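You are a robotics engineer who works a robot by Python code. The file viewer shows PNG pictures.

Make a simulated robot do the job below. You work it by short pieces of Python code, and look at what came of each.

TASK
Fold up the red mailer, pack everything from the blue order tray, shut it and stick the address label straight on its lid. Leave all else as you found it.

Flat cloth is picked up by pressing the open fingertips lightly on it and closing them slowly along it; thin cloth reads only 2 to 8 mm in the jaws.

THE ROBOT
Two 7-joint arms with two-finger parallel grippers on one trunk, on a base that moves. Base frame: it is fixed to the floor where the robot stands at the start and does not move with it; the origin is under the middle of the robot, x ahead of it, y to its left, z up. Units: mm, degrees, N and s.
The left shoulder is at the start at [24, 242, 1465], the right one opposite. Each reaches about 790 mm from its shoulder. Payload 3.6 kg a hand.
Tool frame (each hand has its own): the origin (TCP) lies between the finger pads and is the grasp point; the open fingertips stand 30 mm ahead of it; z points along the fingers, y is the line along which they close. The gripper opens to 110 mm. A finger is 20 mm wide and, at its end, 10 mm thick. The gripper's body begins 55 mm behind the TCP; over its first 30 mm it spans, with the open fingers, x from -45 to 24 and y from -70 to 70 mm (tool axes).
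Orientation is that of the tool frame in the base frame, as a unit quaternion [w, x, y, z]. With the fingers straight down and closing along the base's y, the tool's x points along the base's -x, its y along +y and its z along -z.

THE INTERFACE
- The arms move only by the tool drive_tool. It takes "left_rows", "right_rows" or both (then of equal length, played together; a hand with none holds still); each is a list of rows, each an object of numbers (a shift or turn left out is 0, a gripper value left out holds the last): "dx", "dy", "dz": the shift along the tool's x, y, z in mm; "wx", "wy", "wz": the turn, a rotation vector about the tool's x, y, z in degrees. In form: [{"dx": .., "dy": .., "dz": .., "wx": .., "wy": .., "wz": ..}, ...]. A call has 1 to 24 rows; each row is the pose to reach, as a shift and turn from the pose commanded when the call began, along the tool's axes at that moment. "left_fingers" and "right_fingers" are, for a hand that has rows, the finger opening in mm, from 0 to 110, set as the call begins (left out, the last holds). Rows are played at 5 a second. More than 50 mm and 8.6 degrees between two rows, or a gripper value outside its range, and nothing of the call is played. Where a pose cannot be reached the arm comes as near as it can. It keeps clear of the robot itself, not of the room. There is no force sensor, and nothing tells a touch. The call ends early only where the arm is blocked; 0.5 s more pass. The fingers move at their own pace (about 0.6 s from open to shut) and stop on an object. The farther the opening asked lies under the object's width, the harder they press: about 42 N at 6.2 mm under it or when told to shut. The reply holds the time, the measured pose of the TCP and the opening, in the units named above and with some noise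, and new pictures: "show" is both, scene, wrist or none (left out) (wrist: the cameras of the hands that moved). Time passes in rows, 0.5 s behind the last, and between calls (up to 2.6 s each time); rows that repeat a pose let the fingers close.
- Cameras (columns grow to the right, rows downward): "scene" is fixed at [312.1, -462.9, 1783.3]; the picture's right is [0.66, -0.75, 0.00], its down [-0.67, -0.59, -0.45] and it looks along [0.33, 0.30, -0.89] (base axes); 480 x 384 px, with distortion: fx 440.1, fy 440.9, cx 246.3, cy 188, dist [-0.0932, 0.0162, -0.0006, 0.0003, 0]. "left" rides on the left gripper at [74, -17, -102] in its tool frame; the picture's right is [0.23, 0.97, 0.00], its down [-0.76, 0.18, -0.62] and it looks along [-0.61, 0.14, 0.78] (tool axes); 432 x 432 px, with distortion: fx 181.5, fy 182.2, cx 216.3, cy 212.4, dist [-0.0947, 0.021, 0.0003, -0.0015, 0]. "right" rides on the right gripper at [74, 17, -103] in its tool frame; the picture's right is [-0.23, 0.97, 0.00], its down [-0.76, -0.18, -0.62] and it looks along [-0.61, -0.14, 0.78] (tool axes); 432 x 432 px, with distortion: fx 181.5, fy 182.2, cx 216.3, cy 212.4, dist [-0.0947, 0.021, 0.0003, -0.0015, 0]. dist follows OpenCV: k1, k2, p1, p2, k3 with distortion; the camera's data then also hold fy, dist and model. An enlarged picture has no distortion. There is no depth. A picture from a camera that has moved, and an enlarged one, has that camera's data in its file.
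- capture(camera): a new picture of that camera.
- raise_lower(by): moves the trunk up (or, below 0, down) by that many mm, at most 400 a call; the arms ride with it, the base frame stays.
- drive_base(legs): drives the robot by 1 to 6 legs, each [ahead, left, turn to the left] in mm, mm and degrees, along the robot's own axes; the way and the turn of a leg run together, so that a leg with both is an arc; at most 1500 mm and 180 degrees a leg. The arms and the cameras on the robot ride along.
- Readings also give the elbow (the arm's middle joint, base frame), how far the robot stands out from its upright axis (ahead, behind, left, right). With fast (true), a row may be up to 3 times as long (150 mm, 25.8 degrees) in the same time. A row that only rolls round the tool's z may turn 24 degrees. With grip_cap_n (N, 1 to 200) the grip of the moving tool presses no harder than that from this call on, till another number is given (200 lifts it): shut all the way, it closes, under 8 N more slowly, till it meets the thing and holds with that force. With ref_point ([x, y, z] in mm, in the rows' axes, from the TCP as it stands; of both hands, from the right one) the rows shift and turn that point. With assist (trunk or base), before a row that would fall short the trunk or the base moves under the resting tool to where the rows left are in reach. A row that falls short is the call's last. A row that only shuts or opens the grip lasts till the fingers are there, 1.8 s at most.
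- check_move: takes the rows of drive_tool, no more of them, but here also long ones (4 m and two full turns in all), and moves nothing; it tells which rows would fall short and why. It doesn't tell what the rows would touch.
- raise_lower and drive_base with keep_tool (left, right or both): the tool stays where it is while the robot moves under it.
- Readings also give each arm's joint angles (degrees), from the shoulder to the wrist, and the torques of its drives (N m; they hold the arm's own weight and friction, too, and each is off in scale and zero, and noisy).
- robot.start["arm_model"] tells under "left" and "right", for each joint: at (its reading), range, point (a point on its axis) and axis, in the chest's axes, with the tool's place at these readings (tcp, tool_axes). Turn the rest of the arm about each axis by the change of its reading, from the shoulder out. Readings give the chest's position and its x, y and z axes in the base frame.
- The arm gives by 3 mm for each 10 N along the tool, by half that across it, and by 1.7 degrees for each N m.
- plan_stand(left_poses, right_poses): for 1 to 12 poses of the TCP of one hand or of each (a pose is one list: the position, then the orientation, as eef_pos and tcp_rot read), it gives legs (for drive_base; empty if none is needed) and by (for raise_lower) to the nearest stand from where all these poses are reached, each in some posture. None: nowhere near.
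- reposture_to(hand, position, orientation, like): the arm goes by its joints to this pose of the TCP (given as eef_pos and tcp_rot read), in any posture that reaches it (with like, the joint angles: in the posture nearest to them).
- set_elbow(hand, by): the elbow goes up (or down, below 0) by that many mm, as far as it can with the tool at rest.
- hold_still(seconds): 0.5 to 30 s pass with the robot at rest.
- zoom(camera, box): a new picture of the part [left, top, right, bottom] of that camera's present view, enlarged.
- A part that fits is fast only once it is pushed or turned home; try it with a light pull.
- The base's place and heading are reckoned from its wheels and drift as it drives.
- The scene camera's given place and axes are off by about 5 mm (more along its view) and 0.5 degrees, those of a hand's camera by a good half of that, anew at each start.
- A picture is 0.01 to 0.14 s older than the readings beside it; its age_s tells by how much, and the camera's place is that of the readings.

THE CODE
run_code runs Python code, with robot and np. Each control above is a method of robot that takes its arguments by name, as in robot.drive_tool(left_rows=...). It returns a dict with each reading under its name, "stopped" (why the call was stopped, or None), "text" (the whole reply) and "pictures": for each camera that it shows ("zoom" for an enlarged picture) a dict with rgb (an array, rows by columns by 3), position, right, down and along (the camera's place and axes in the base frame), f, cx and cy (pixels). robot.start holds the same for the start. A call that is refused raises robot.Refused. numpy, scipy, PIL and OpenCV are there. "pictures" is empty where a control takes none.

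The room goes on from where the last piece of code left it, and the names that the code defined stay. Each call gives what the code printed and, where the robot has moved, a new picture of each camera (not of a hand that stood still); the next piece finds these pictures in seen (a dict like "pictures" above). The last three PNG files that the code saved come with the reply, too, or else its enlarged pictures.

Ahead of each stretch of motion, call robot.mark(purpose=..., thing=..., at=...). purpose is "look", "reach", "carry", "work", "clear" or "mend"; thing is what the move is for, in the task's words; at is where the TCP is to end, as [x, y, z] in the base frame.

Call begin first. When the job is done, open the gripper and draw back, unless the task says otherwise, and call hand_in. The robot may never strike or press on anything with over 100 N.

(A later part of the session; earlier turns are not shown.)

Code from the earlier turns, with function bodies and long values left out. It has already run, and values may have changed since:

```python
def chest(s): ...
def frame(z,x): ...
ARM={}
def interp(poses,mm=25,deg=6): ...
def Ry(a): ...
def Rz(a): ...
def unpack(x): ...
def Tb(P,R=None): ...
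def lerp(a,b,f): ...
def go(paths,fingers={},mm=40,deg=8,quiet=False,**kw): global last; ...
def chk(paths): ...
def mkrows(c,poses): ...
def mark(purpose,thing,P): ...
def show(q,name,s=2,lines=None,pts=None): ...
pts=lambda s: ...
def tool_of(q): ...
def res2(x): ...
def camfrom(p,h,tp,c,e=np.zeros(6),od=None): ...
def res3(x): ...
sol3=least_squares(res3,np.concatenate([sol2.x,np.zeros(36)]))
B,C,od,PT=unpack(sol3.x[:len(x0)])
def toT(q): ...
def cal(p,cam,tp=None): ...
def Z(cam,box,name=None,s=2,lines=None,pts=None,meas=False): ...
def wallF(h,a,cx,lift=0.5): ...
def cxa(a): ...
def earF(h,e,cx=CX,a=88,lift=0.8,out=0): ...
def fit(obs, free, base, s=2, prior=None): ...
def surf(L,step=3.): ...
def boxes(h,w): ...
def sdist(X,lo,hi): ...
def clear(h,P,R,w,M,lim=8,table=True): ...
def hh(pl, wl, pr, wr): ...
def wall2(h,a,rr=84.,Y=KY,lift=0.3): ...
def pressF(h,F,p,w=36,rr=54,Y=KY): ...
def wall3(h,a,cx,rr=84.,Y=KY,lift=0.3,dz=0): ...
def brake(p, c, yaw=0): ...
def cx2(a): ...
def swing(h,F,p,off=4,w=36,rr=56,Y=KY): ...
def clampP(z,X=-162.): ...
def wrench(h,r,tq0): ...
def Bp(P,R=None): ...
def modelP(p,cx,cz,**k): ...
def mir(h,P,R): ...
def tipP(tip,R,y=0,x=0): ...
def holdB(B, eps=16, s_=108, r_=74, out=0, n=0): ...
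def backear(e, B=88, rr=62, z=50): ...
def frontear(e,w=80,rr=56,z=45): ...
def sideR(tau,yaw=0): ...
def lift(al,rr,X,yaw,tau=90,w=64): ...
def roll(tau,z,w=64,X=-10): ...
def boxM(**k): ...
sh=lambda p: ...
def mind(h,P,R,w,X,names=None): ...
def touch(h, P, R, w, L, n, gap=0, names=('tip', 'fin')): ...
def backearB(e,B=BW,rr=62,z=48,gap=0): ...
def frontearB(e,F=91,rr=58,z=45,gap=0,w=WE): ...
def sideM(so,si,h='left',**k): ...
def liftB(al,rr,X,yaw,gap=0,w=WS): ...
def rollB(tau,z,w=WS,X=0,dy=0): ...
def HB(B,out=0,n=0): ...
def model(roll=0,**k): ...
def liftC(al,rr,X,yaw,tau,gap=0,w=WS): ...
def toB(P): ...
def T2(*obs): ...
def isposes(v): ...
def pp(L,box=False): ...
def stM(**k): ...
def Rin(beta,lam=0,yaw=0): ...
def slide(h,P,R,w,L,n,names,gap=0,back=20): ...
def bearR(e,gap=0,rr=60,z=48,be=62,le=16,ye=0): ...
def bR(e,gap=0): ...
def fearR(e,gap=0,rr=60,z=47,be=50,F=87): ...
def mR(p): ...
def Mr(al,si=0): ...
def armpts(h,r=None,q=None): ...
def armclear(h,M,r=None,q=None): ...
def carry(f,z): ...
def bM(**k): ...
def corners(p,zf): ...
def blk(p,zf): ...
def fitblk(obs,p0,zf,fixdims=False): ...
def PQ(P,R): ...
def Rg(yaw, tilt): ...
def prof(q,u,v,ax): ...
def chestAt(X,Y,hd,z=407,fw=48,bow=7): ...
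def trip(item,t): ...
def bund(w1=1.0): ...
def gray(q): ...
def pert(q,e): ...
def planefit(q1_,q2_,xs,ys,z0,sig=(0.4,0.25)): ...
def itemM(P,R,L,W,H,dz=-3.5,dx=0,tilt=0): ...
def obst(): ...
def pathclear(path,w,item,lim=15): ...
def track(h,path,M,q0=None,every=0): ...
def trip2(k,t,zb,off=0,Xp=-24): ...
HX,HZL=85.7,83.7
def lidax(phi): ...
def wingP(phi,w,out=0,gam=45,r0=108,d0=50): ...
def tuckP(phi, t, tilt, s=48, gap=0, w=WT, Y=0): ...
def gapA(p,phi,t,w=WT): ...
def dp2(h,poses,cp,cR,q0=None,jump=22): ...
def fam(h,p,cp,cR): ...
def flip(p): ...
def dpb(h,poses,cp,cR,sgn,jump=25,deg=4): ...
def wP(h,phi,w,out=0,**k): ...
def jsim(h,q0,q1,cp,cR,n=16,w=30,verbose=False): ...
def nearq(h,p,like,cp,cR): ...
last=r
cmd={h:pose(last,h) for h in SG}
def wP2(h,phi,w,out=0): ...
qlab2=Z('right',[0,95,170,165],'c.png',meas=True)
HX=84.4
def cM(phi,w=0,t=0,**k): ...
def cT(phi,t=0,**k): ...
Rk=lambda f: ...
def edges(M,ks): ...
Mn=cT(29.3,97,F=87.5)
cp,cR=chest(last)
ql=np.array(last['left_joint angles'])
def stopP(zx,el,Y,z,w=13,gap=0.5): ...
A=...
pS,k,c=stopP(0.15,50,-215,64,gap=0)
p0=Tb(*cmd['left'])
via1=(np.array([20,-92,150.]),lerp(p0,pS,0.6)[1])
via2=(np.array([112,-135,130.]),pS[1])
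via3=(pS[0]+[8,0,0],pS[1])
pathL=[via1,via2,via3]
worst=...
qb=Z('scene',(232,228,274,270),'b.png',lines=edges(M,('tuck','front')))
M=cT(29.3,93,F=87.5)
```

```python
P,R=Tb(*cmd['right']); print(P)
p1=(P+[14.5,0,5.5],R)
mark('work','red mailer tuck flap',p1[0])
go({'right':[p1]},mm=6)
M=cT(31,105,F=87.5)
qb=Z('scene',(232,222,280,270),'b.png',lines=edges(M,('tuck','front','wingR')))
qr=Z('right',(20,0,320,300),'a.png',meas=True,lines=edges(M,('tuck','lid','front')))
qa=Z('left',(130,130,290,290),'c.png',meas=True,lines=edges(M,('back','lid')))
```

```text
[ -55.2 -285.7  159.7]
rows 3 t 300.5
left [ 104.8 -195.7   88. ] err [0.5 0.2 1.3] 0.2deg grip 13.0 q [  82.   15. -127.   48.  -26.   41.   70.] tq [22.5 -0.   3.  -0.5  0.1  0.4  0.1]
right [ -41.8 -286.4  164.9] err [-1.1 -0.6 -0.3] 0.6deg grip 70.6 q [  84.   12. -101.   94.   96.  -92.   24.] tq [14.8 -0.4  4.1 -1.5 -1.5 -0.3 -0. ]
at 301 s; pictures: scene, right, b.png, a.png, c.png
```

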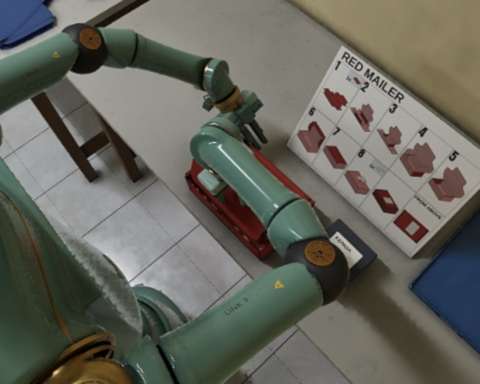

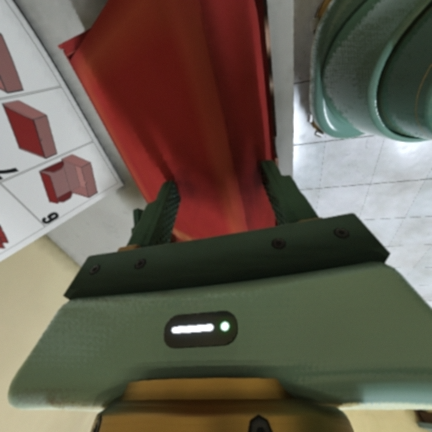

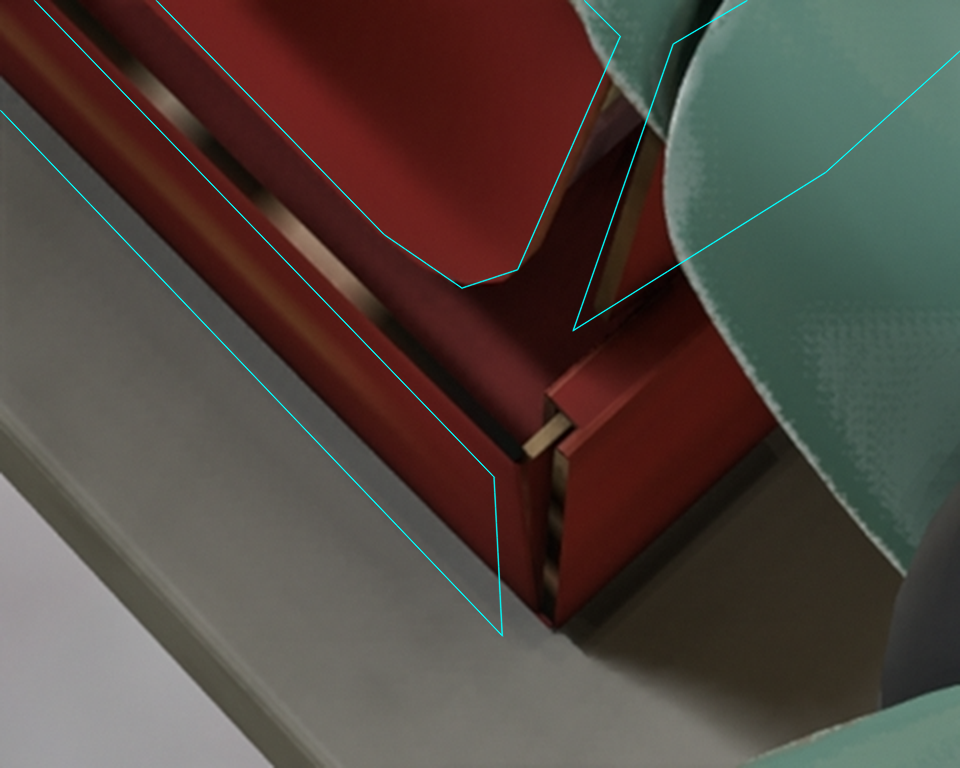

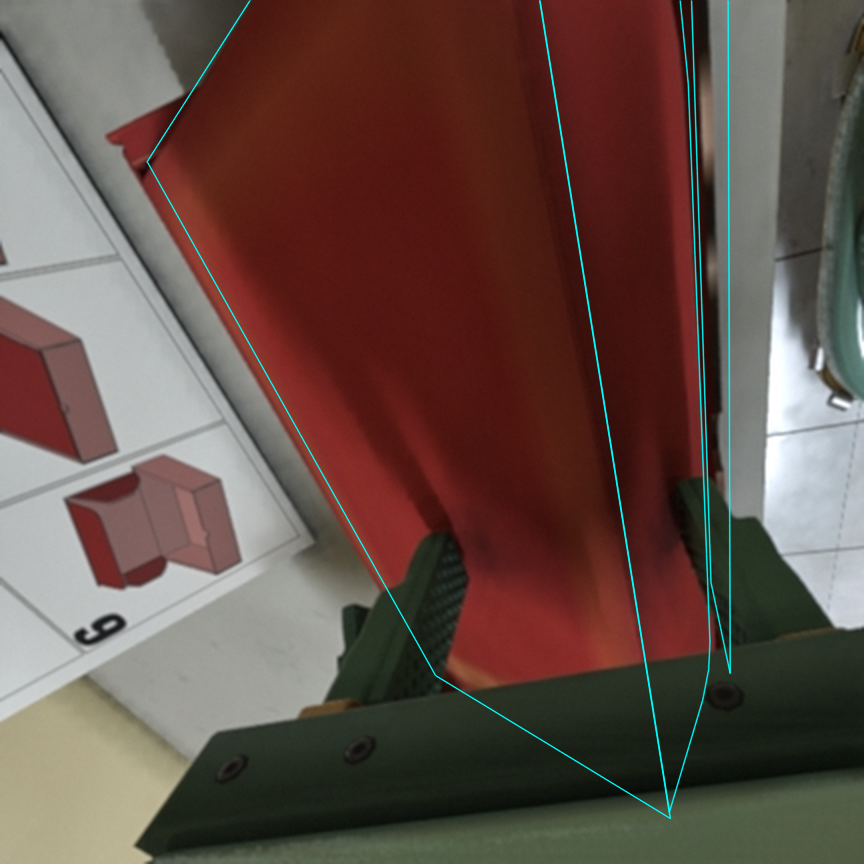

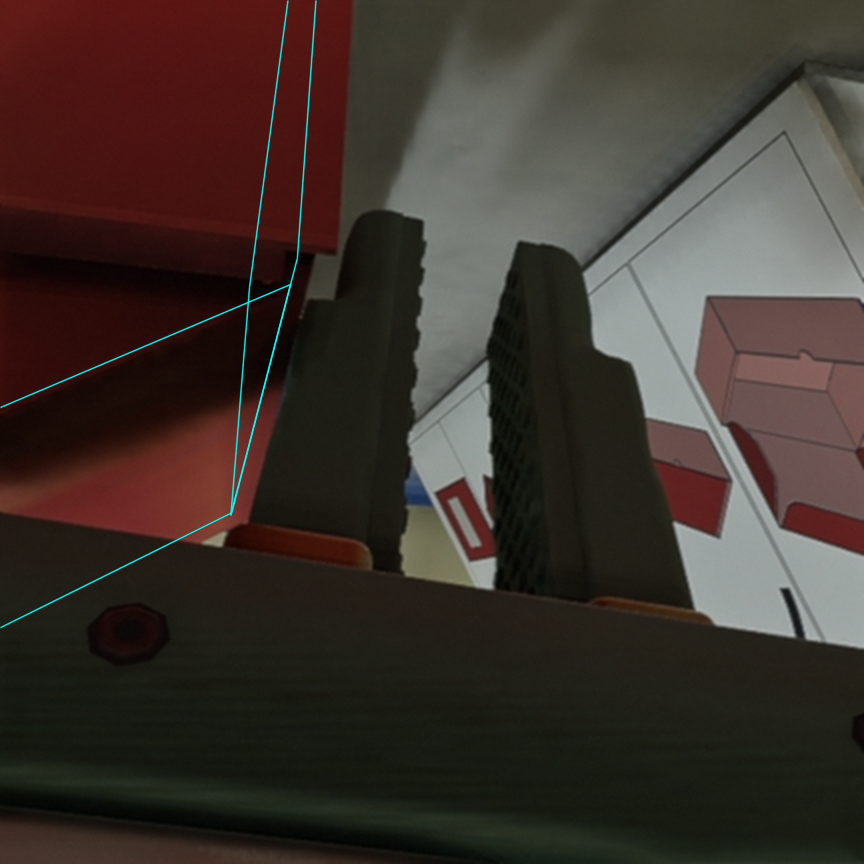

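```python
BX,BY,BYAW=-1.8,-288.5,0.6
P,R=Tb(*cmd['right']); sB=-np.sign(R[0,1])
Hn=np.array([BX+HX,P[1],HZL]); C=P+R@[0,sB*35,30]
def arcP(dphi,dt,inw=0):
    C2=Hn+Ry(-dphi)@(C-Hn); C2=C2+inw*(Hn-C2)/np.linalg.norm(Hn-C2); R2=Ry(-dt)@R
    return (C2-R2@[0,sB*35,30],R2),C2
path=[]
for dphi,dt in ((3,0.5),(6,1.2),(9.5,2.5)):
    p,C2=arcP(dphi,dt,0.7); path.append(p)
    Acorner=p[0]+p[1]@[0,-sB*35,30]-Hn
    print(p[0].round(1),C2.round(1),'A angle',np.degrees(np.arctan2(Acorner[2],-Acorner[0])).round(1),np.linalg.norm(Acorner).round(0))
chk({'right':path})
mark('work','red mailer lid',path[-1][0])
go({'right':path},mm=12)
M=cT(21.5,105,F=87.5)
qb=Z('scene',(232,222,280,270),'b.png',lines=edges(M,('tuck','front','wingR')))
qr=Z('right',(20,0,320,300),'a.png',meas=True,lines=edges(M,('tuck','lid','front')))
qc=Z('scene',(180,150,240,210),'c.png')
```

```text
[ -42.5 -285.7  157.3] [ -71.4 -285.9  121.4] A angle 30.6 99.0
[ -44.7 -285.7  149.5] [ -73.2 -285.9  113.3] A angle 26.4 97.0
[ -47.  -285.7  140.6] [ -74.7 -285.9  103.7] A angle 21.6 96.0
every row is in reach
rows 3 t 301.6
left [ 104.6 -195.8   88. ] err [0.3 0.2 1.3] 0.3deg grip 13.0 q [  82.   15. -127.   48.  -26.   42.   70.] tq [22.6 -0.2  3.1 -0.3  0.2  0.4  0.1]
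right [ -49.1 -287.8  143. ] err [-2.1 -2.   2.4] 0.4deg grip 70.7 q [  81.   12. -103.   95.   88.  -91.   27.] tq [12.3 -1.1  3.3 -1.3 -1.2  0.2 -0. ]
Traceback (most recent call last):
  File "code206", line 16, in <module>
    qb=Z('scene',(232,222,280,270),'b.png',lines=edges(M,('tuck','front','wingR')))
  File "code25", line 12, in Z
    q=cal(p,cam,pose(last,cam) if meas and cam!='scene' else None)
  File "code25", line 7, in cal
    if cam=='scene': q=corr(p,cam,None,C[cam],od)
                                       ~^^^^^
IndexError: only integers, slices (`:`), ellipsis (`...`), numpy.newaxis (`None`) and integer or boolean arrays are valid indices
at 302 s; pictures: scene, right, 651_zoom.png
```

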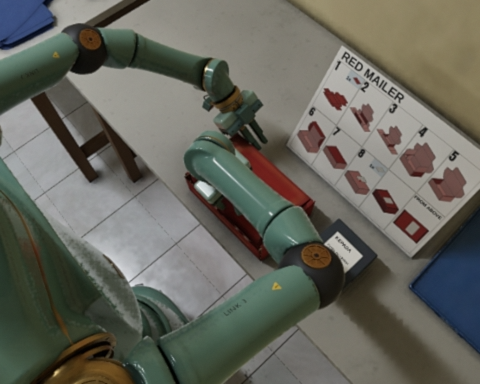

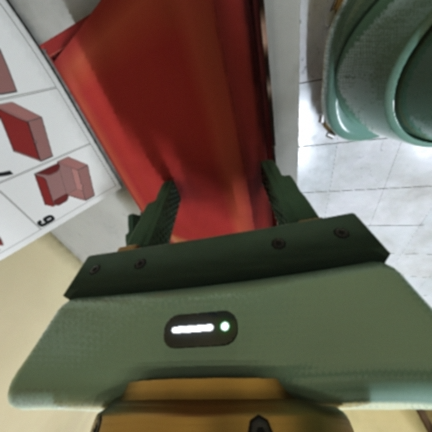

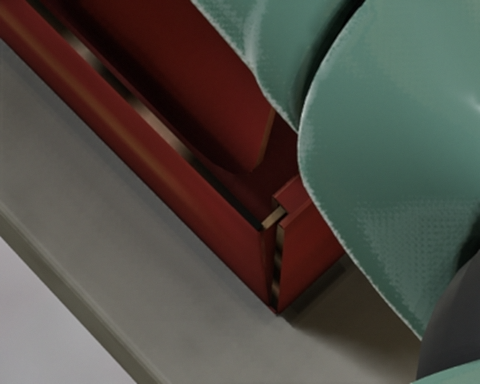

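```python
n0=len(sol3.x)-37
C=unpack(sol3.x[:n0])[1]; print({k:np.round(v,2).tolist() for k,v in C.items()},od)
CAL_BACKUP={k:v.copy() for k,v in C.items()}
t_=cal(qb['raw'],'scene'); print(t_['position'],qb['position'],np.abs(t_['along']-qb['along']).max())
M=cT(21.5,105,F=87.5)
qb=Z('scene',(232,222,280,270),'b.png',lines=edges(M,('tuck','front','wingR')))
qr=Z('right',(20,0,320,300),'a.png',meas=True,lines=edges(M,('tuck','lid','front')))
qc=Z('scene',(180,150,240,210),'c.png')
```

```text
{'scene': [1.34, 1.63, -5.89, -0.04, 0.42, -0.2], 'left': [-2.31, 0.81, 0.24, -0.2, -0.11, -0.13], 'right': [-1.51, -1.55, -0.23, -0.02, -0.12, -0.06]} [2.9 2.1 0.2]
[-304.8 -620.5  998.1] [-304.8 -620.5  998.1] 0.0
at 302 s; pictures: b.png, a.png, c.png
```

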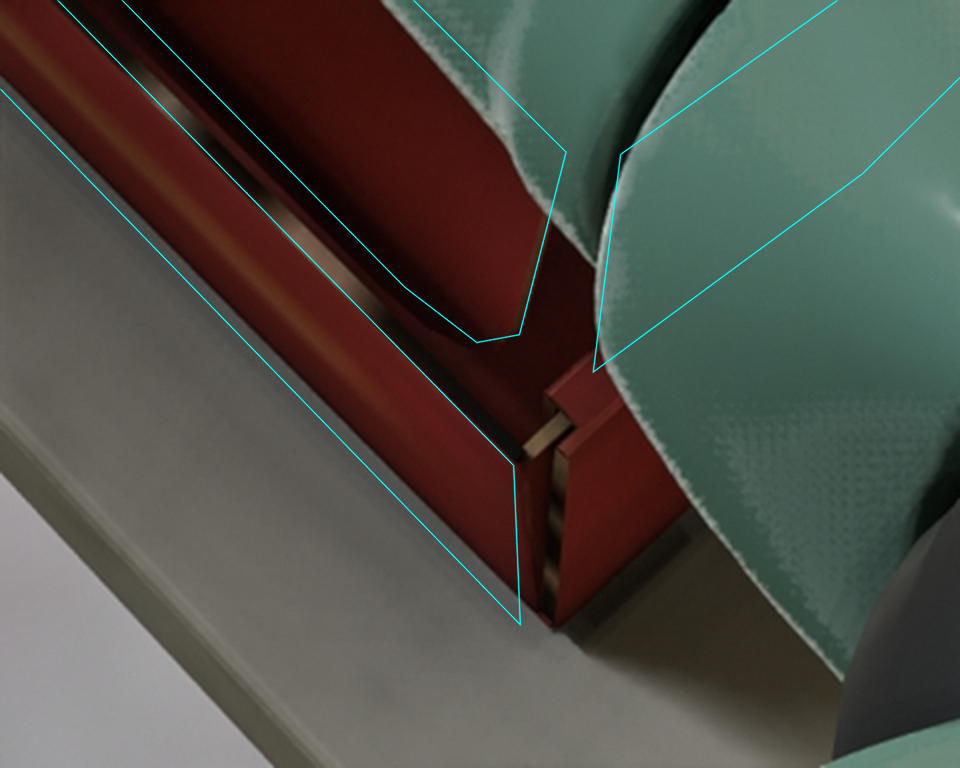

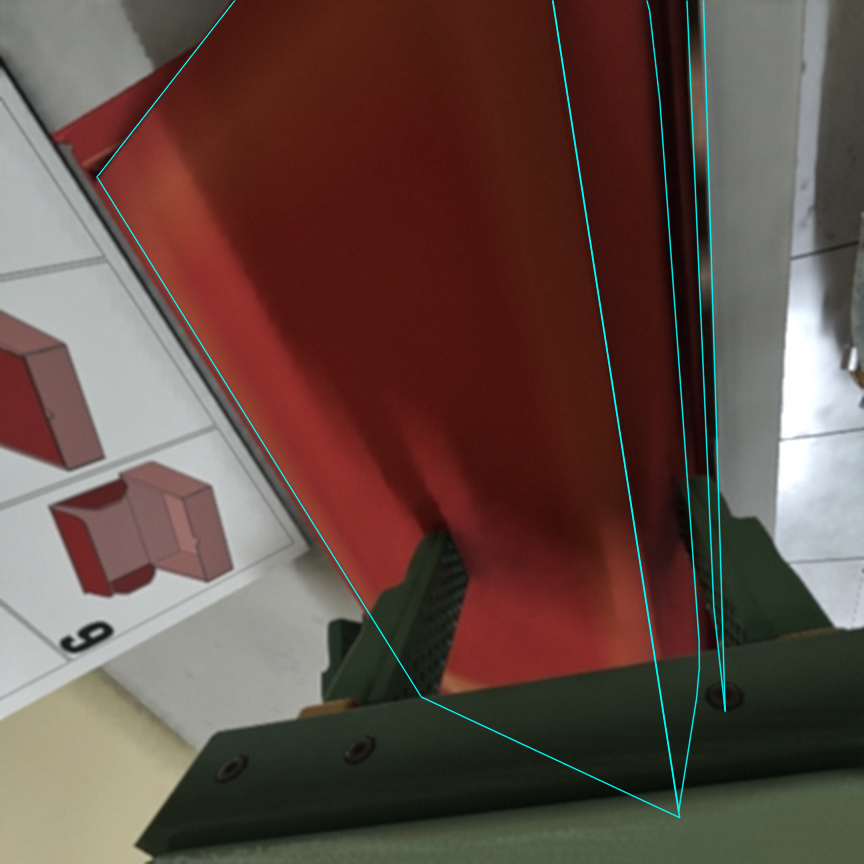

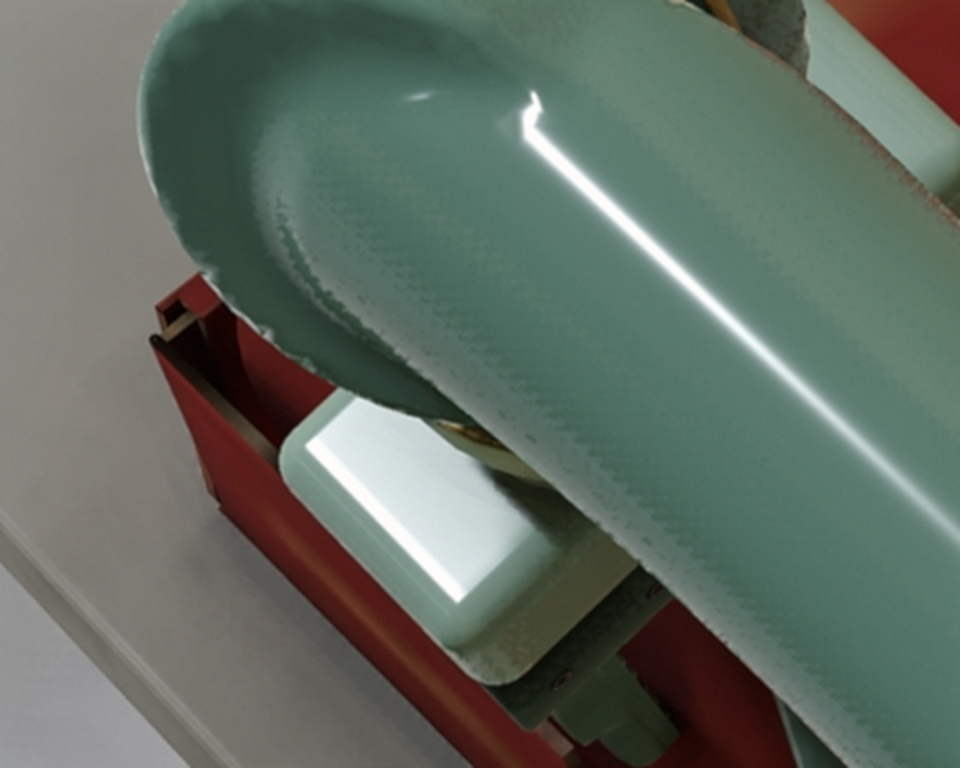

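```python
P,R=Tb(*cmd['right']); sB=-np.sign(R[0,1]); Hn=np.array([BX+HX,P[1],HZL])
def pressP(ang,tilt,r,w=84):
    R2=Ry(-tilt)@Rz(0.3)@frame([0,0,-1],[0,-1,0]); a=np.radians(ang)
    Ac=Hn+r*np.array([-np.cos(a),0,np.sin(a)])
    return (Ac-R2@[0,-sB*w/2,30],R2)
path=[pressP(19.5,9,97),pressP(14,4,98),pressP(8,0,98),pressP(3,-3,98),pressP(0,-4,98)]
for p,ph,t in zip(path,(19,13.5,7.5,2.5,0),(101,97,93,90,88)):
    print(p[0].round(1),clear('right',*p,84,cT(ph,t,F=87.5),lim=5))
chk({'right':path})
mark('work','red mailer lid',path[-1][0])
go({'right':path},fingers={'right':84},mm=12,deg=6)
M=cT(0,89,F=87.5)
qb=Z('scene',(232,222,280,270),'b.png')
qr=Z('right',(0,0,320,320),'a.png',meas=True,lines=edges(M,('lid','front')))
qa=Z('left',(0,60,260,320),'c.png',meas=True)
```

```text
[ -55.  -286.   139.1] [('tip-', 'lid', -0.2)]
[ -56.5 -286.   134.4] [('tip-', 'lid', 0.0)]
[ -56.4 -286.   127.3] [('tip-', 'lid', -0.3)]
[ -55.6 -286.   121. ] [('tip-', 'lid', -0.6)]
[ -55.2 -286.   116.6] [('tip-', 'lid', -2.0)]
every row is in reach
rows 5 t 302.9
left [ 103.6 -196.    87.2] err [-0.7 -0.   0.5] 0.2deg grip 13.2 q [  82.   15. -127.   48.  -26.   41.   70.] tq [23.6 -0.1  3.6 -1.7  0.2  0.1 -0. ]
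right [ -53.9 -286.2  117.2] err [ 1.3 -0.2  0.6] 0.4deg grip 84.6 q [ 77.  10. -99.  82. 105. -91.  12.] tq [11.8 -1.6  2.4  0.1  0.4  0.1  0. ]
at 303 s; pictures: scene, right, b.png, a.png, c.png
```

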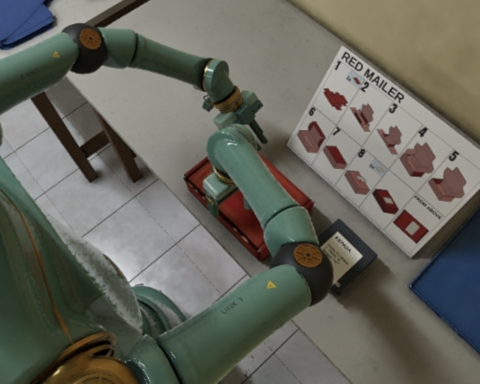

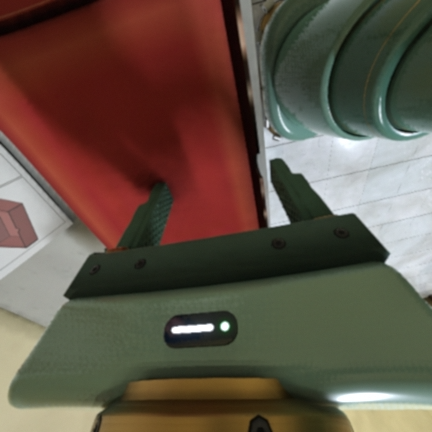

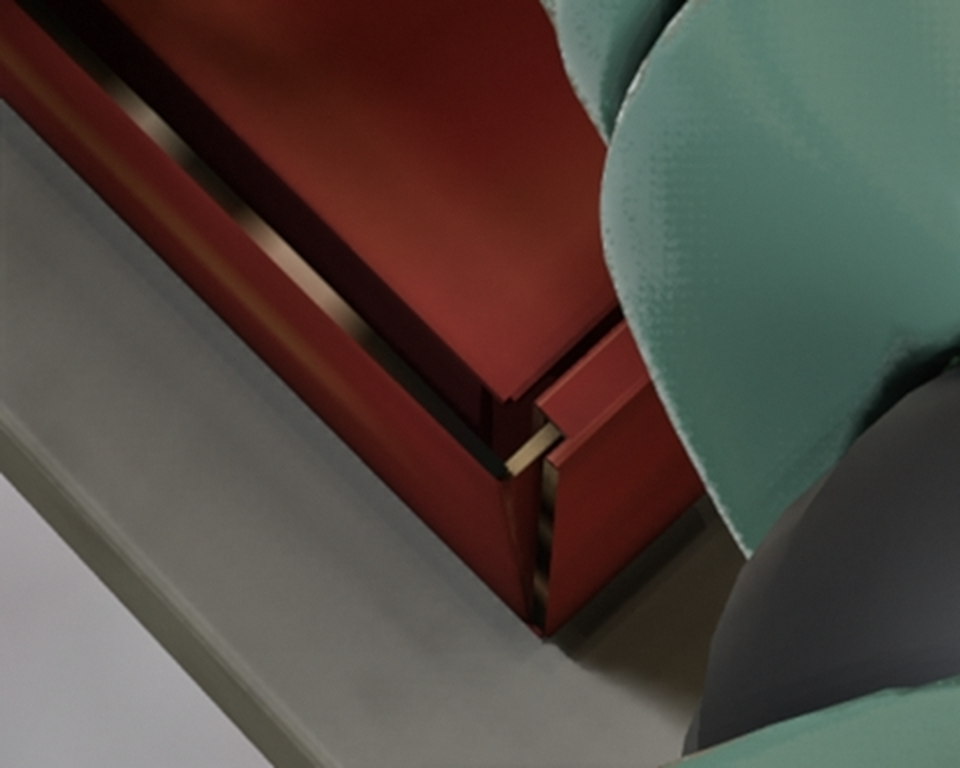

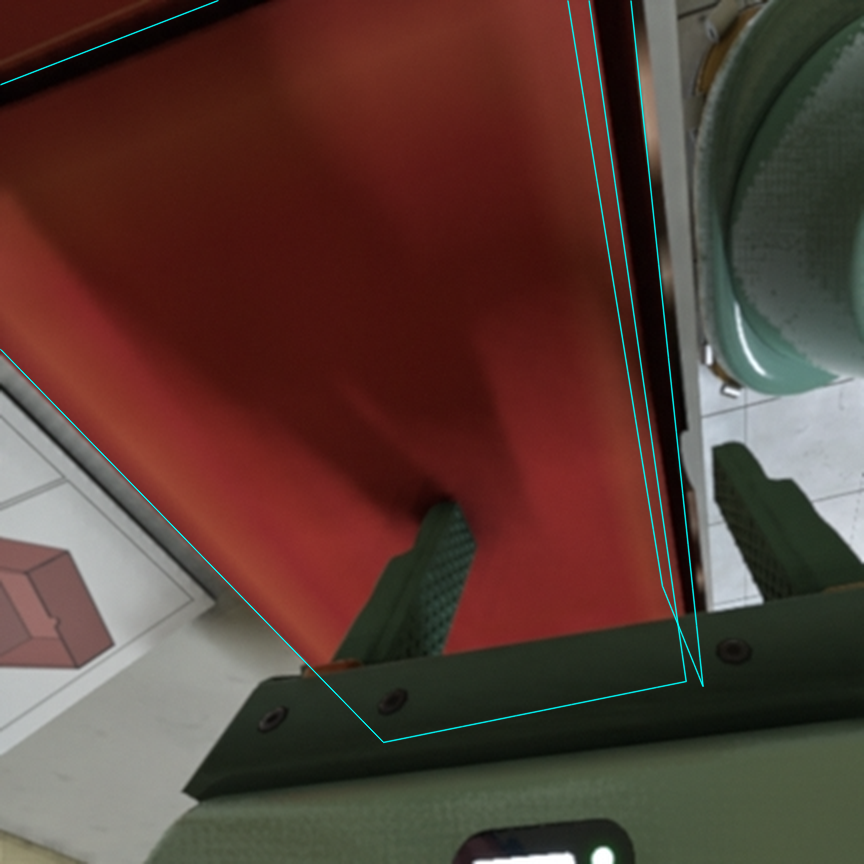

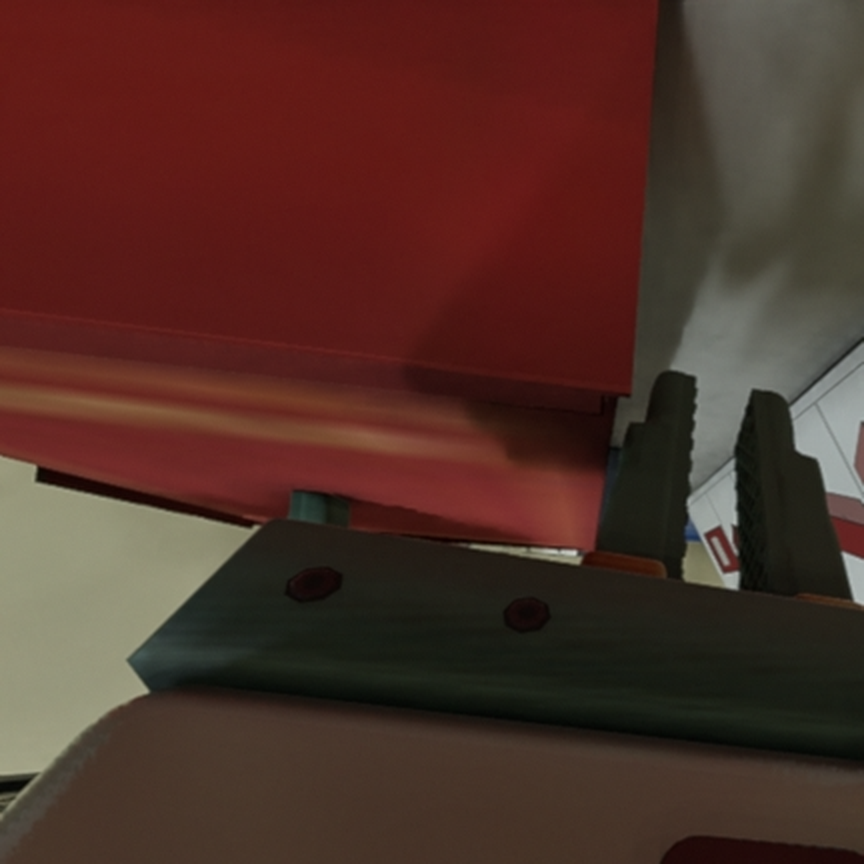

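```python
P,R=Tb(*cmd['right'])
qb0=Z('scene',(246,238,276,262),'a.png')
p1=(P+[0,0,-3],R)
mark('work','red mailer lid',p1[0])
go({'right':[p1]})
qb1=Z('scene',(246,238,276,262),'b.png')
qa=Z('left',(0,60,260,320),'c.png',meas=True)
```

```text
rows 1 t 303.3
left [ 103.9 -196.8   88.2] err [-0.4 -0.9  1.5] 0.2deg grip 13.2 q [  82.   15. -127.   48.  -26.   41.   70.] tq [23.6 -0.1  3.6 -1.7  0.2  0.1  0. ]
right [ -54.1 -286.1  116.7] err [ 1.1 -0.2  3.1] 0.8deg grip 84.2 q [ 77.  10. -99.  82. 104. -91.  12.] tq [10.1 -1.3  1.6 -0.1  0.6  0.4 -0. ]
at 303 s; pictures: scene, a.png, b.png, c.png
```

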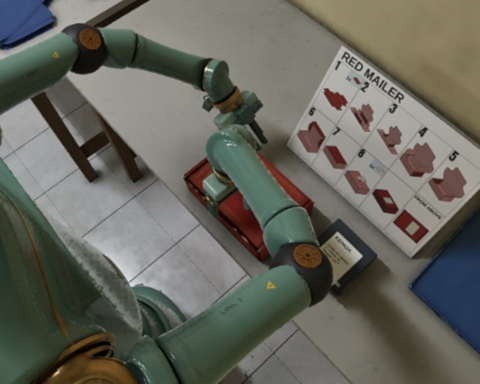

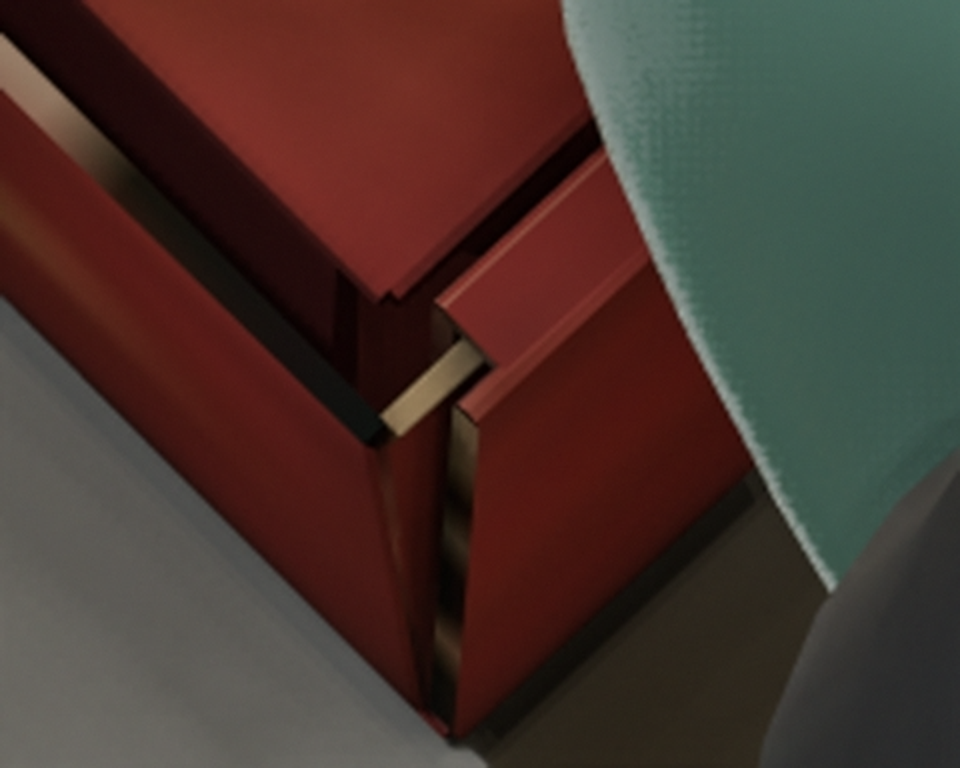

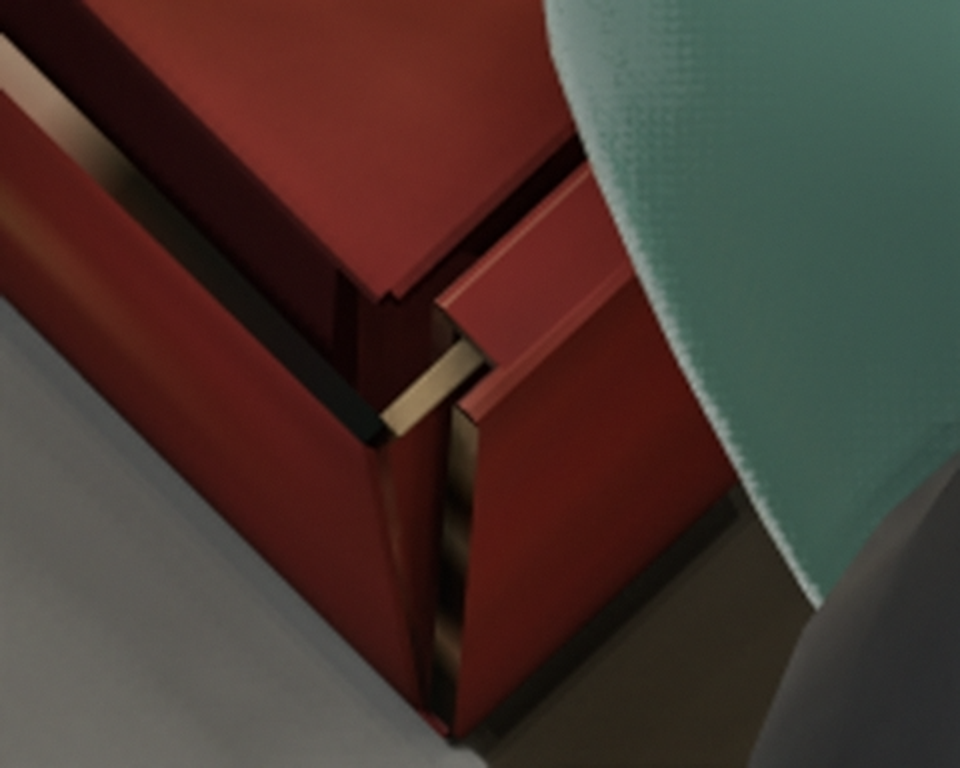

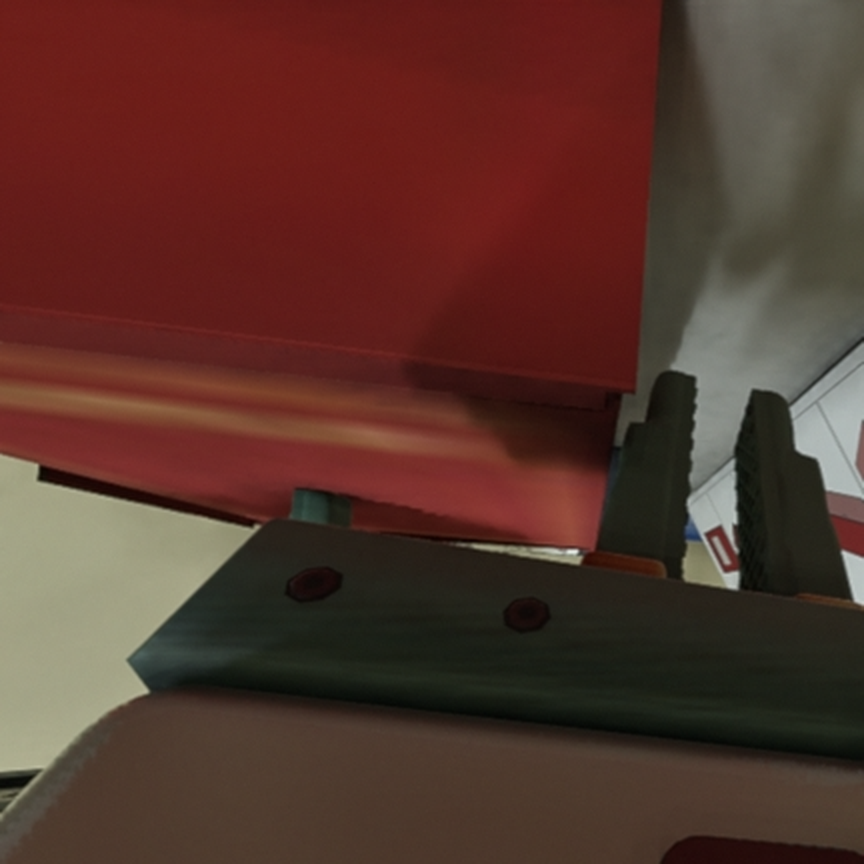

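```python
qi=Z('scene',(345,140,445,250),'a.png')
show(qlab2,'b.png',2)
ql_=Z('scene',(305,210,385,300),'c.png')
```

```text
at 303 s; pictures: a.png, b.png, c.png
```

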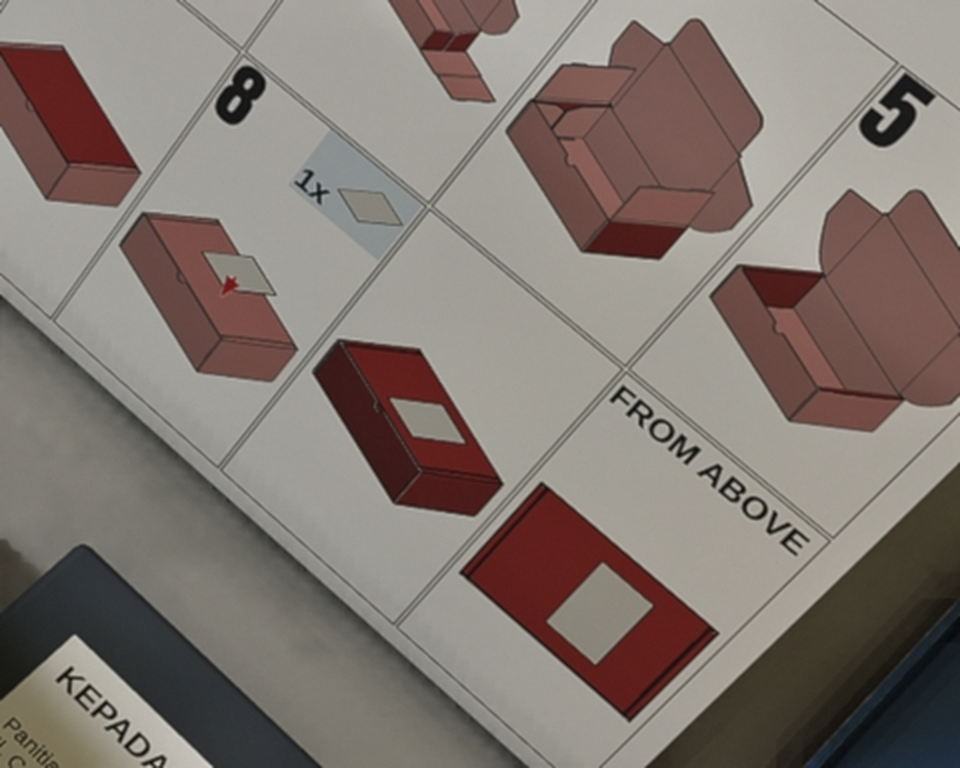

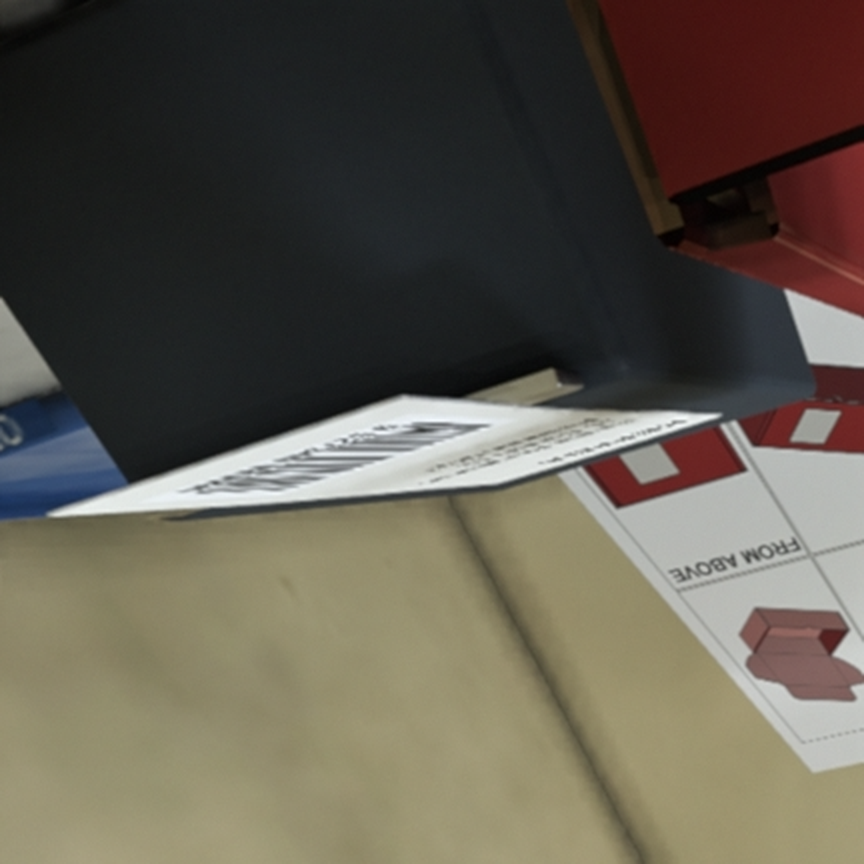

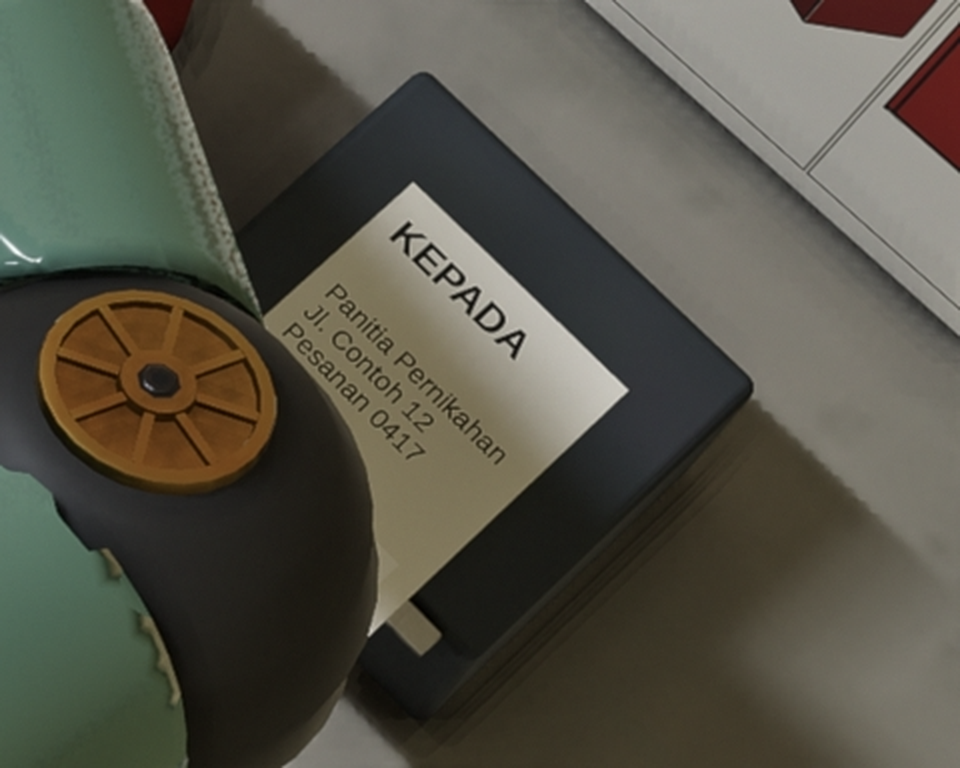

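```python
cp,cR=chest(last); qr_=np.array(last['right_joint angles']); print(qr_,ARM['right']['lo'],ARM['right']['hi'])
def Rl(tilt,yaw=0,cam=-1): return Rz(yaw)@Ry(tilt)@frame([1,0,0],[0,cam,0])
print(Rl(9).round(2))
for cam in (-1,1):
    print('cam',cam)
    for nm,p in (('pre',tipP([-70,-537,82],Rl(0,0,cam))),('grasp',tipP([-20,-537,80],Rl(0,0,cam))),('lift',tipP([-60,-537,125],Rl(0,0,cam))),('place',tipP([-42,-288,101],Rl(9,0,cam))),('out',tipP([-100,-288,110],Rl(9,0,cam)))):
        print(' ',nm,fam('right',p,cp,cR))
print({k:v for k,v in last.items() if 'stand' in k or 'out' in k or 'chest' in k})
```

```text
[ 77.1   9.7 -99.4  81.9 104.2 -91.1  12.3] [ -66.  -23. -147.    2. -164. -164. -172.] [170. 147. 147. 144. 164. 164. 172.]
[[ 0.  -0.2  1. ]
 [-1.   0.   0. ]
 [ 0.  -1.  -0.2]]
cam -1
  pre {(0, 1): (44, [33.0, 49.0, -101.0, 100.0, -39.0, -101.0, 70.0], [-331.0, -742.0, 283.0]), (0, 0): (44, [24.0, 49.0, -89.0, 100.0, -47.0, -93.0, 65.0], [-358.0, -744.0, 273.0]), (1, 1): (2, [168.0, 145.0, 143.0, 100.0, 67.0, 54.0, -159.0], [-486.0, -694.0, 226.0]), (1, 0): (37, [-22.0, 14.0, -11.0, 100.0, 38.0, 27.0, -132.0], [-546.0, -597.0, 203.0])}
  grasp {(0, 1): (50, [34.0, 46.0, -96.0, 94.0, -41.0, -91.0, 67.0], [-318.0, -732.0, 279.0]), (0, 0): (50, [30.0, 46.0, -90.0, 94.0, -45.0, -88.0, 65.0], [-331.0, -732.0, 273.0]), (1, 1): (5, [34.0, 46.0, -96.0, 94.0, 85.0, 91.0, -167.0], [-318.0, -732.0, 279.0]), (1, 0): (37, [-13.0, 14.0, -12.0, 94.0, 44.0, 24.0, -135.0], [-502.0, -595.0, 188.0])}
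  lift {(0, 1): (34, [33.0, 54.0, -96.0, 110.0, -39.0, -97.0, 62.0], [-337.0, -760.0, 300.0]), (0, 0): (34, [-24.0, 12.0, -7.0, 110.0, -120.0, -17.0, 47.0], [-554.0, -588.0, 204.0]), (1, 0): (32, [-24.0, 9.0, -5.0, 110.0, 41.0, 14.0, -132.0], [-557.0, -572.0, 202.0]), (1, 1): (2, [167.0, 142.0, 145.0, 110.0, 77.0, 52.0, -169.0], [-486.0, -707.0, 236.0])}
  place {(0, 1): (36, [33.0, 13.0, -91.0, 92.0, -22.0, -103.0, 42.0], [-289.0, -566.0, 211.0]), (0, 0): (36, [30.0, 13.0, -88.0, 92.0, -26.0, -100.0, 38.0], [-301.0, -566.0, 205.0]), (1, 1): (15, [33.0, 13.0, -91.0, 92.0, 94.0, 103.0, 157.0], [-289.0, -566.0, 211.0]), (1, 0): (15, [16.0, 10.0, -71.0, 92.0, 88.0, 83.0, 157.0], [-364.0, -554.0, 182.0])}
  out {(0, 1): (37, [28.0, 14.0, -94.0, 99.0, -22.0, -112.0, 43.0], [-315.0, -572.0, 200.0]), (0, 0): (37, [22.0, 14.0, -87.0, 99.0, -31.0, -104.0, 36.0], [-342.0, -573.0, 190.0]), (1, 1): (24, [42.0, 10.0, -111.0, 99.0, 87.0, 131.0, 148.0], [-252.0, -556.0, 233.0]), (1, 0): (22, [22.0, 14.0, -87.0, 99.0, 84.0, 104.0, 150.0], [-342.0, -573.0, 190.0])}
cam 1
  pre {(0, 1): (44, [33.0, 49.0, -101.0, 100.0, -39.0, -101.0, -110.0], [-331.0, -742.0, 283.0]), (0, 0): (44, [24.0, 49.0, -89.0, 100.0, -47.0, -93.0, -115.0], [-358.0, -744.0, 273.0]), (1, 1): (44, [33.0, 49.0, -101.0, 100.0, 79.0, 101.0, 8.0], [-331.0, -742.0, 283.0]), (1, 0): (44, [24.0, 49.0, -89.0, 100.0, 78.0, 93.0, 9.0], [-358.0, -744.0, 273.0])}
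  grasp {(0, 1): (50, [34.0, 46.0, -96.0, 94.0, -41.0, -91.0, -113.0], [-318.0, -732.0, 279.0]), (0, 0): (50, [30.0, 46.0, -90.0, 94.0, -45.0, -88.0, -115.0], [-331.0, -732.0, 273.0]), (1, 1): (50, [34.0, 46.0, -96.0, 94.0, 85.0, 91.0, 13.0], [-318.0, -732.0, 279.0]), (1, 0): (50, [30.0, 46.0, -90.0, 94.0, 84.0, 88.0, 13.0], [-331.0, -732.0, 273.0])}
  lift {(0, 1): (34, [33.0, 54.0, -96.0, 110.0, -39.0, -97.0, -118.0], [-337.0, -760.0, 300.0]), (0, 0): (34, [-24.0, 12.0, -7.0, 110.0, -120.0, -17.0, -133.0], [-554.0, -588.0, 204.0]), (1, 1): (34, [33.0, 54.0, -96.0, 110.0, 82.0, 97.0, 3.0], [-337.0, -760.0, 300.0]), (1, 0): (34, [-24.0, 12.0, -7.0, 110.0, 51.0, 17.0, 38.0], [-554.0, -588.0, 204.0])}
  place {(0, 1): (35, [36.0, 12.0, -95.0, 92.0, -18.0, -106.0, -135.0], [-277.0, -565.0, 218.0]), (0, 0): (30, [30.0, 13.0, -88.0, 92.0, -26.0, -100.0, -142.0], [-301.0, -566.0, 205.0]), (1, 1): (36, [33.0, 13.0, -91.0, 92.0, 94.0, 103.0, -23.0], [-289.0, -566.0, 211.0]), (1, 0): (36, [30.0, 13.0, -88.0, 92.0, 93.0, 100.0, -23.0], [-301.0, -566.0, 205.0])}
  out {(0, 1): (36, [31.0, 13.0, -98.0, 99.0, -18.0, -116.0, -134.0], [-302.0, -570.0, 206.0]), (0, 0): (28, [22.0, 14.0, -87.0, 99.0, -31.0, -104.0, -144.0], [-342.0, -573.0, 190.0]), (1, 1): (37, [28.0, 14.0, -94.0, 99.0, 85.0, 112.0, -30.0], [-315.0, -572.0, 200.0]), (1, 0): (37, [22.0, 14.0, -87.0, 99.0, 84.0, 104.0, -30.0], [-342.0, -573.0, 190.0])}
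{"right joints allow a turn about the tool's z of": [180.0, -180.0], 'stands out': [637.0, 307.0, 377.0, 331.0], 'chest position': [205.1, -109.5, 1267.4], 'chest axes': [[0.9914, -0.0997, -0.0852], [0.1001, 0.995, 0.0002], [0.0847, -0.0087, 0.9964]]}
at 303 s; pictures: none, as the robot has not moved
```

```python
BX,BY,BYAW=-2.5,-289,0.7
Mc=cT(0.3,87,F=86.5)
pr0=Tb(*cmd['right']); pl0=Tb(*cmd['left'])
pre=tipP([-75,-537,82],Rl(0))
r1=(pr0[0]+[-4,-12,36],lerp(pr0,pre,0.12)[1])
r2=(np.array([-95,-400,150.]),lerp(pr0,pre,0.55)[1])
r3=(np.array([-118,-500,105.]),lerp(pr0,pre,0.9)[1])
pathR=[r1,r2,r3,pre]
q_=track('right',[pr0]+pathR,Mc,every=2)
disp={'disp':np.array([[x,y,z] for x in np.linspace(-8,105,12) for y in np.linspace(-597,-479,12) for z in (0,40,79)]),'label':np.array([[x,y,80] for x in np.linspace(-41,74,12) for y in np.linspace(-575,-499,8)])}
MM=dict(Mc); MM.update(disp)
for p in interp(pathR,25,8): print(p[0].round(0),sorted(clear('right',*p,30,MM,lim=30),key=lambda c:c[2])[:2])
Rp=pl0[1]; print(Rp.round(2))
hov=tipP([48,-255,128],Rp)
l1=(pl0[0]+[6,8,40],Rp)
track('left',[pl0,l1,hov,tipP([45,-289,90],Rp)],Mc,every=2)
for p in interp([pl0,l1,hov],12,8): print(p[0].round(0),sorted(clear('left',*p,13,Mc,lim=30),key=lambda c:c[2])[:2],hh(p,13,r1,84))
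```

```text
[ -55. -286.  114.] [  77.    9. -100.   81.  105.  -90.   11.] [-137. -546.  386.] 219.0
[ -59. -298.  150.] [  82.   14. -102.   96.   95.  -91.   24.] [-133. -574.  411.] 253.0
[ -69. -327.  150.] [  81.   20. -105.  109.   80.  -93.   36.] [-141. -606.  408.] 250.0
[ -80. -356.  150.] [  79.   25. -109.  119.   65. -100.   46.] [-153. -633.  397.] 248.0
[ -90. -385.  150.] [  74.   30. -112.  126.   50. -108.   54.] [-171. -659.  376.] 247.0
[ -99. -417.  142.] [  71.   34. -120.  128.   33. -114.   61.] [-190. -680.  362.] 242.0
[-106. -450.  128.] [  69.   36. -130.  126.   18. -119.   72.] [-201. -690.  354.] 237.0
[-114. -483.  112.] [  64.   38. -135.  119.    5. -125.   81.] [-221. -701.  336.] 242.0
[-112. -518.   94.] [  57.   40. -134.  108.   -7. -126.   88.] [-246. -712.  317.] 248.0
forearm-lid (np.float64(219.0), array([ -55., -286.,  114.]), array([-137., -546.,  386.])) elbow minY (np.float64(-713.0), array([-105., -537.,   82.])) margin (np.float64(12.0), np.int64(3), array([-110., -467.,  120.])) end [  54.   41. -133.  101.  -11. -127.   92.]
[ -59. -298.  150.] []
[ -65. -315.  150.] [('tip+', 'lid', 28.5), ('tip+', 'tuck', 28.5)]
[ -71. -332.  150.] [('tip+', 'lid', 26.9), ('tip+', 'tuck', 26.9)]
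[ -77. -349.  150.] [('tip+', 'lid', 25.9), ('tip+', 'tuck', 25.9)]
[ -83. -366.  150.] [('tip+', 'lid', 25.6), ('tip+', 'tuck', 25.6)]
[ -89. -383.  150.] [('tip+', 'lid', 25.9), ('tip+', 'tuck', 25.9)]
[ -95. -400.  150.] [('tip+', 'outR', 25.4), ('tip+', 'inR', 25.4)]
[-100. -420.  141.] [('tip+', 'outR', 16.5), ('tip+', 'inR', 17.9)]
[-104. -440.  132.] [('tip+', 'outR', 15.5), ('tip+', 'front', 18.1)]
[-109. -460.  123.] []
[-113. -480.  114.] []
[-118. -500.  105.] []
[-112. -518.   94.] []
[-105. -537.   82.] []
[[-0.   1.   0.1]
 [ 0.8  0.1 -0.6]
 [-0.6  0.1 -0.8]]
[ 104. -196.   87.] [  82.   14. -128.   46.  -24.   42.   69.] [-142.   13.  399.] 175.0
[ 110. -188.  127.] [  88.   17. -130.   53.  -23.   42.   72.] [-137.   28.  433.] 213.0
[  77. -212.  139.] [  93.   19. -132.   68.  -23.   30.   81.] [-137.   42.  460.] 214.0
[  44. -236.  151.] [  97.   20. -134.   80.  -27.   21.   92.] [-137.   46.  480.] 218.0
[  42. -259.  125.] [  92.   17. -131.   76.  -32.   20.   97.] [-134.   29.  454.] 188.0
forearm-lid (np.float64(174.0), array([  41., -270.,  113.]), array([-134.,   19.,  441.])) elbow minY (0,) margin (np.float64(13.0), np.int64(3), array([  44., -236.,  151.])) end [  90.   15. -130.   73.  -35.   19.   98.]
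[ 104. -196.   87.] [('fin-', 'back', -0.9), ('fin-', 'lid', -0.9)] (109.9, 'rail', 'tip-')
[ 106. -194.   97.] [('fin-', 'back', 2.8), ('fin-', 'lid', 2.8)] (111.3, 'rail', 'fin-')
[ 107. -192.  107.] [('tip-', 'back', 11.7), ('tip-', 'lid', 11.7)] (111.9, 'body', 'bump')
[ 109. -190.  117.] [('tip-', 'back', 15.0), ('tip-', 'lid', 15.0)] (111.6, 'body', 'bump')
[ 110. -188.  127.] [('tip-', 'back', 20.1), ('tip-', 'lid', 20.1)] (112.3, 'body', 'bump')
[ 102. -194.  130.] [('tip-', 'back', 16.3), ('tip-', 'lid', 16.3)] (102.0, 'body', 'bump')
[  94. -200.  133.] [('tip-', 'back', 16.6), ('tip-', 'lid', 16.6)] (91.9, 'body', 'bump')
[  85. -206.  136.] [('tip-', 'lid', 19.6), ('tip-', 'back', 20.3)] (81.9, 'body', 'bump')
[  77. -212.  139.] [('tip-', 'lid', 22.6), ('tip-', 'back', 24.5)] (72.2, 'body', 'bump')
[  69. -218.  142.] [('tip-', 'lid', 25.5), ('tip+', 'back', 28.3)] (62.7, 'body', 'bump')
[  60. -224.  145.] [('tip-', 'lid', 28.6)] (53.3, 'rail', 'bump')
[  52. -230.  148.] [] (43.0, 'rail', 'bump')
[  44. -236.  151.] [] (33.0, 'rail', 'bump')
at 303 s; pictures: none, as the robot has not moved
```

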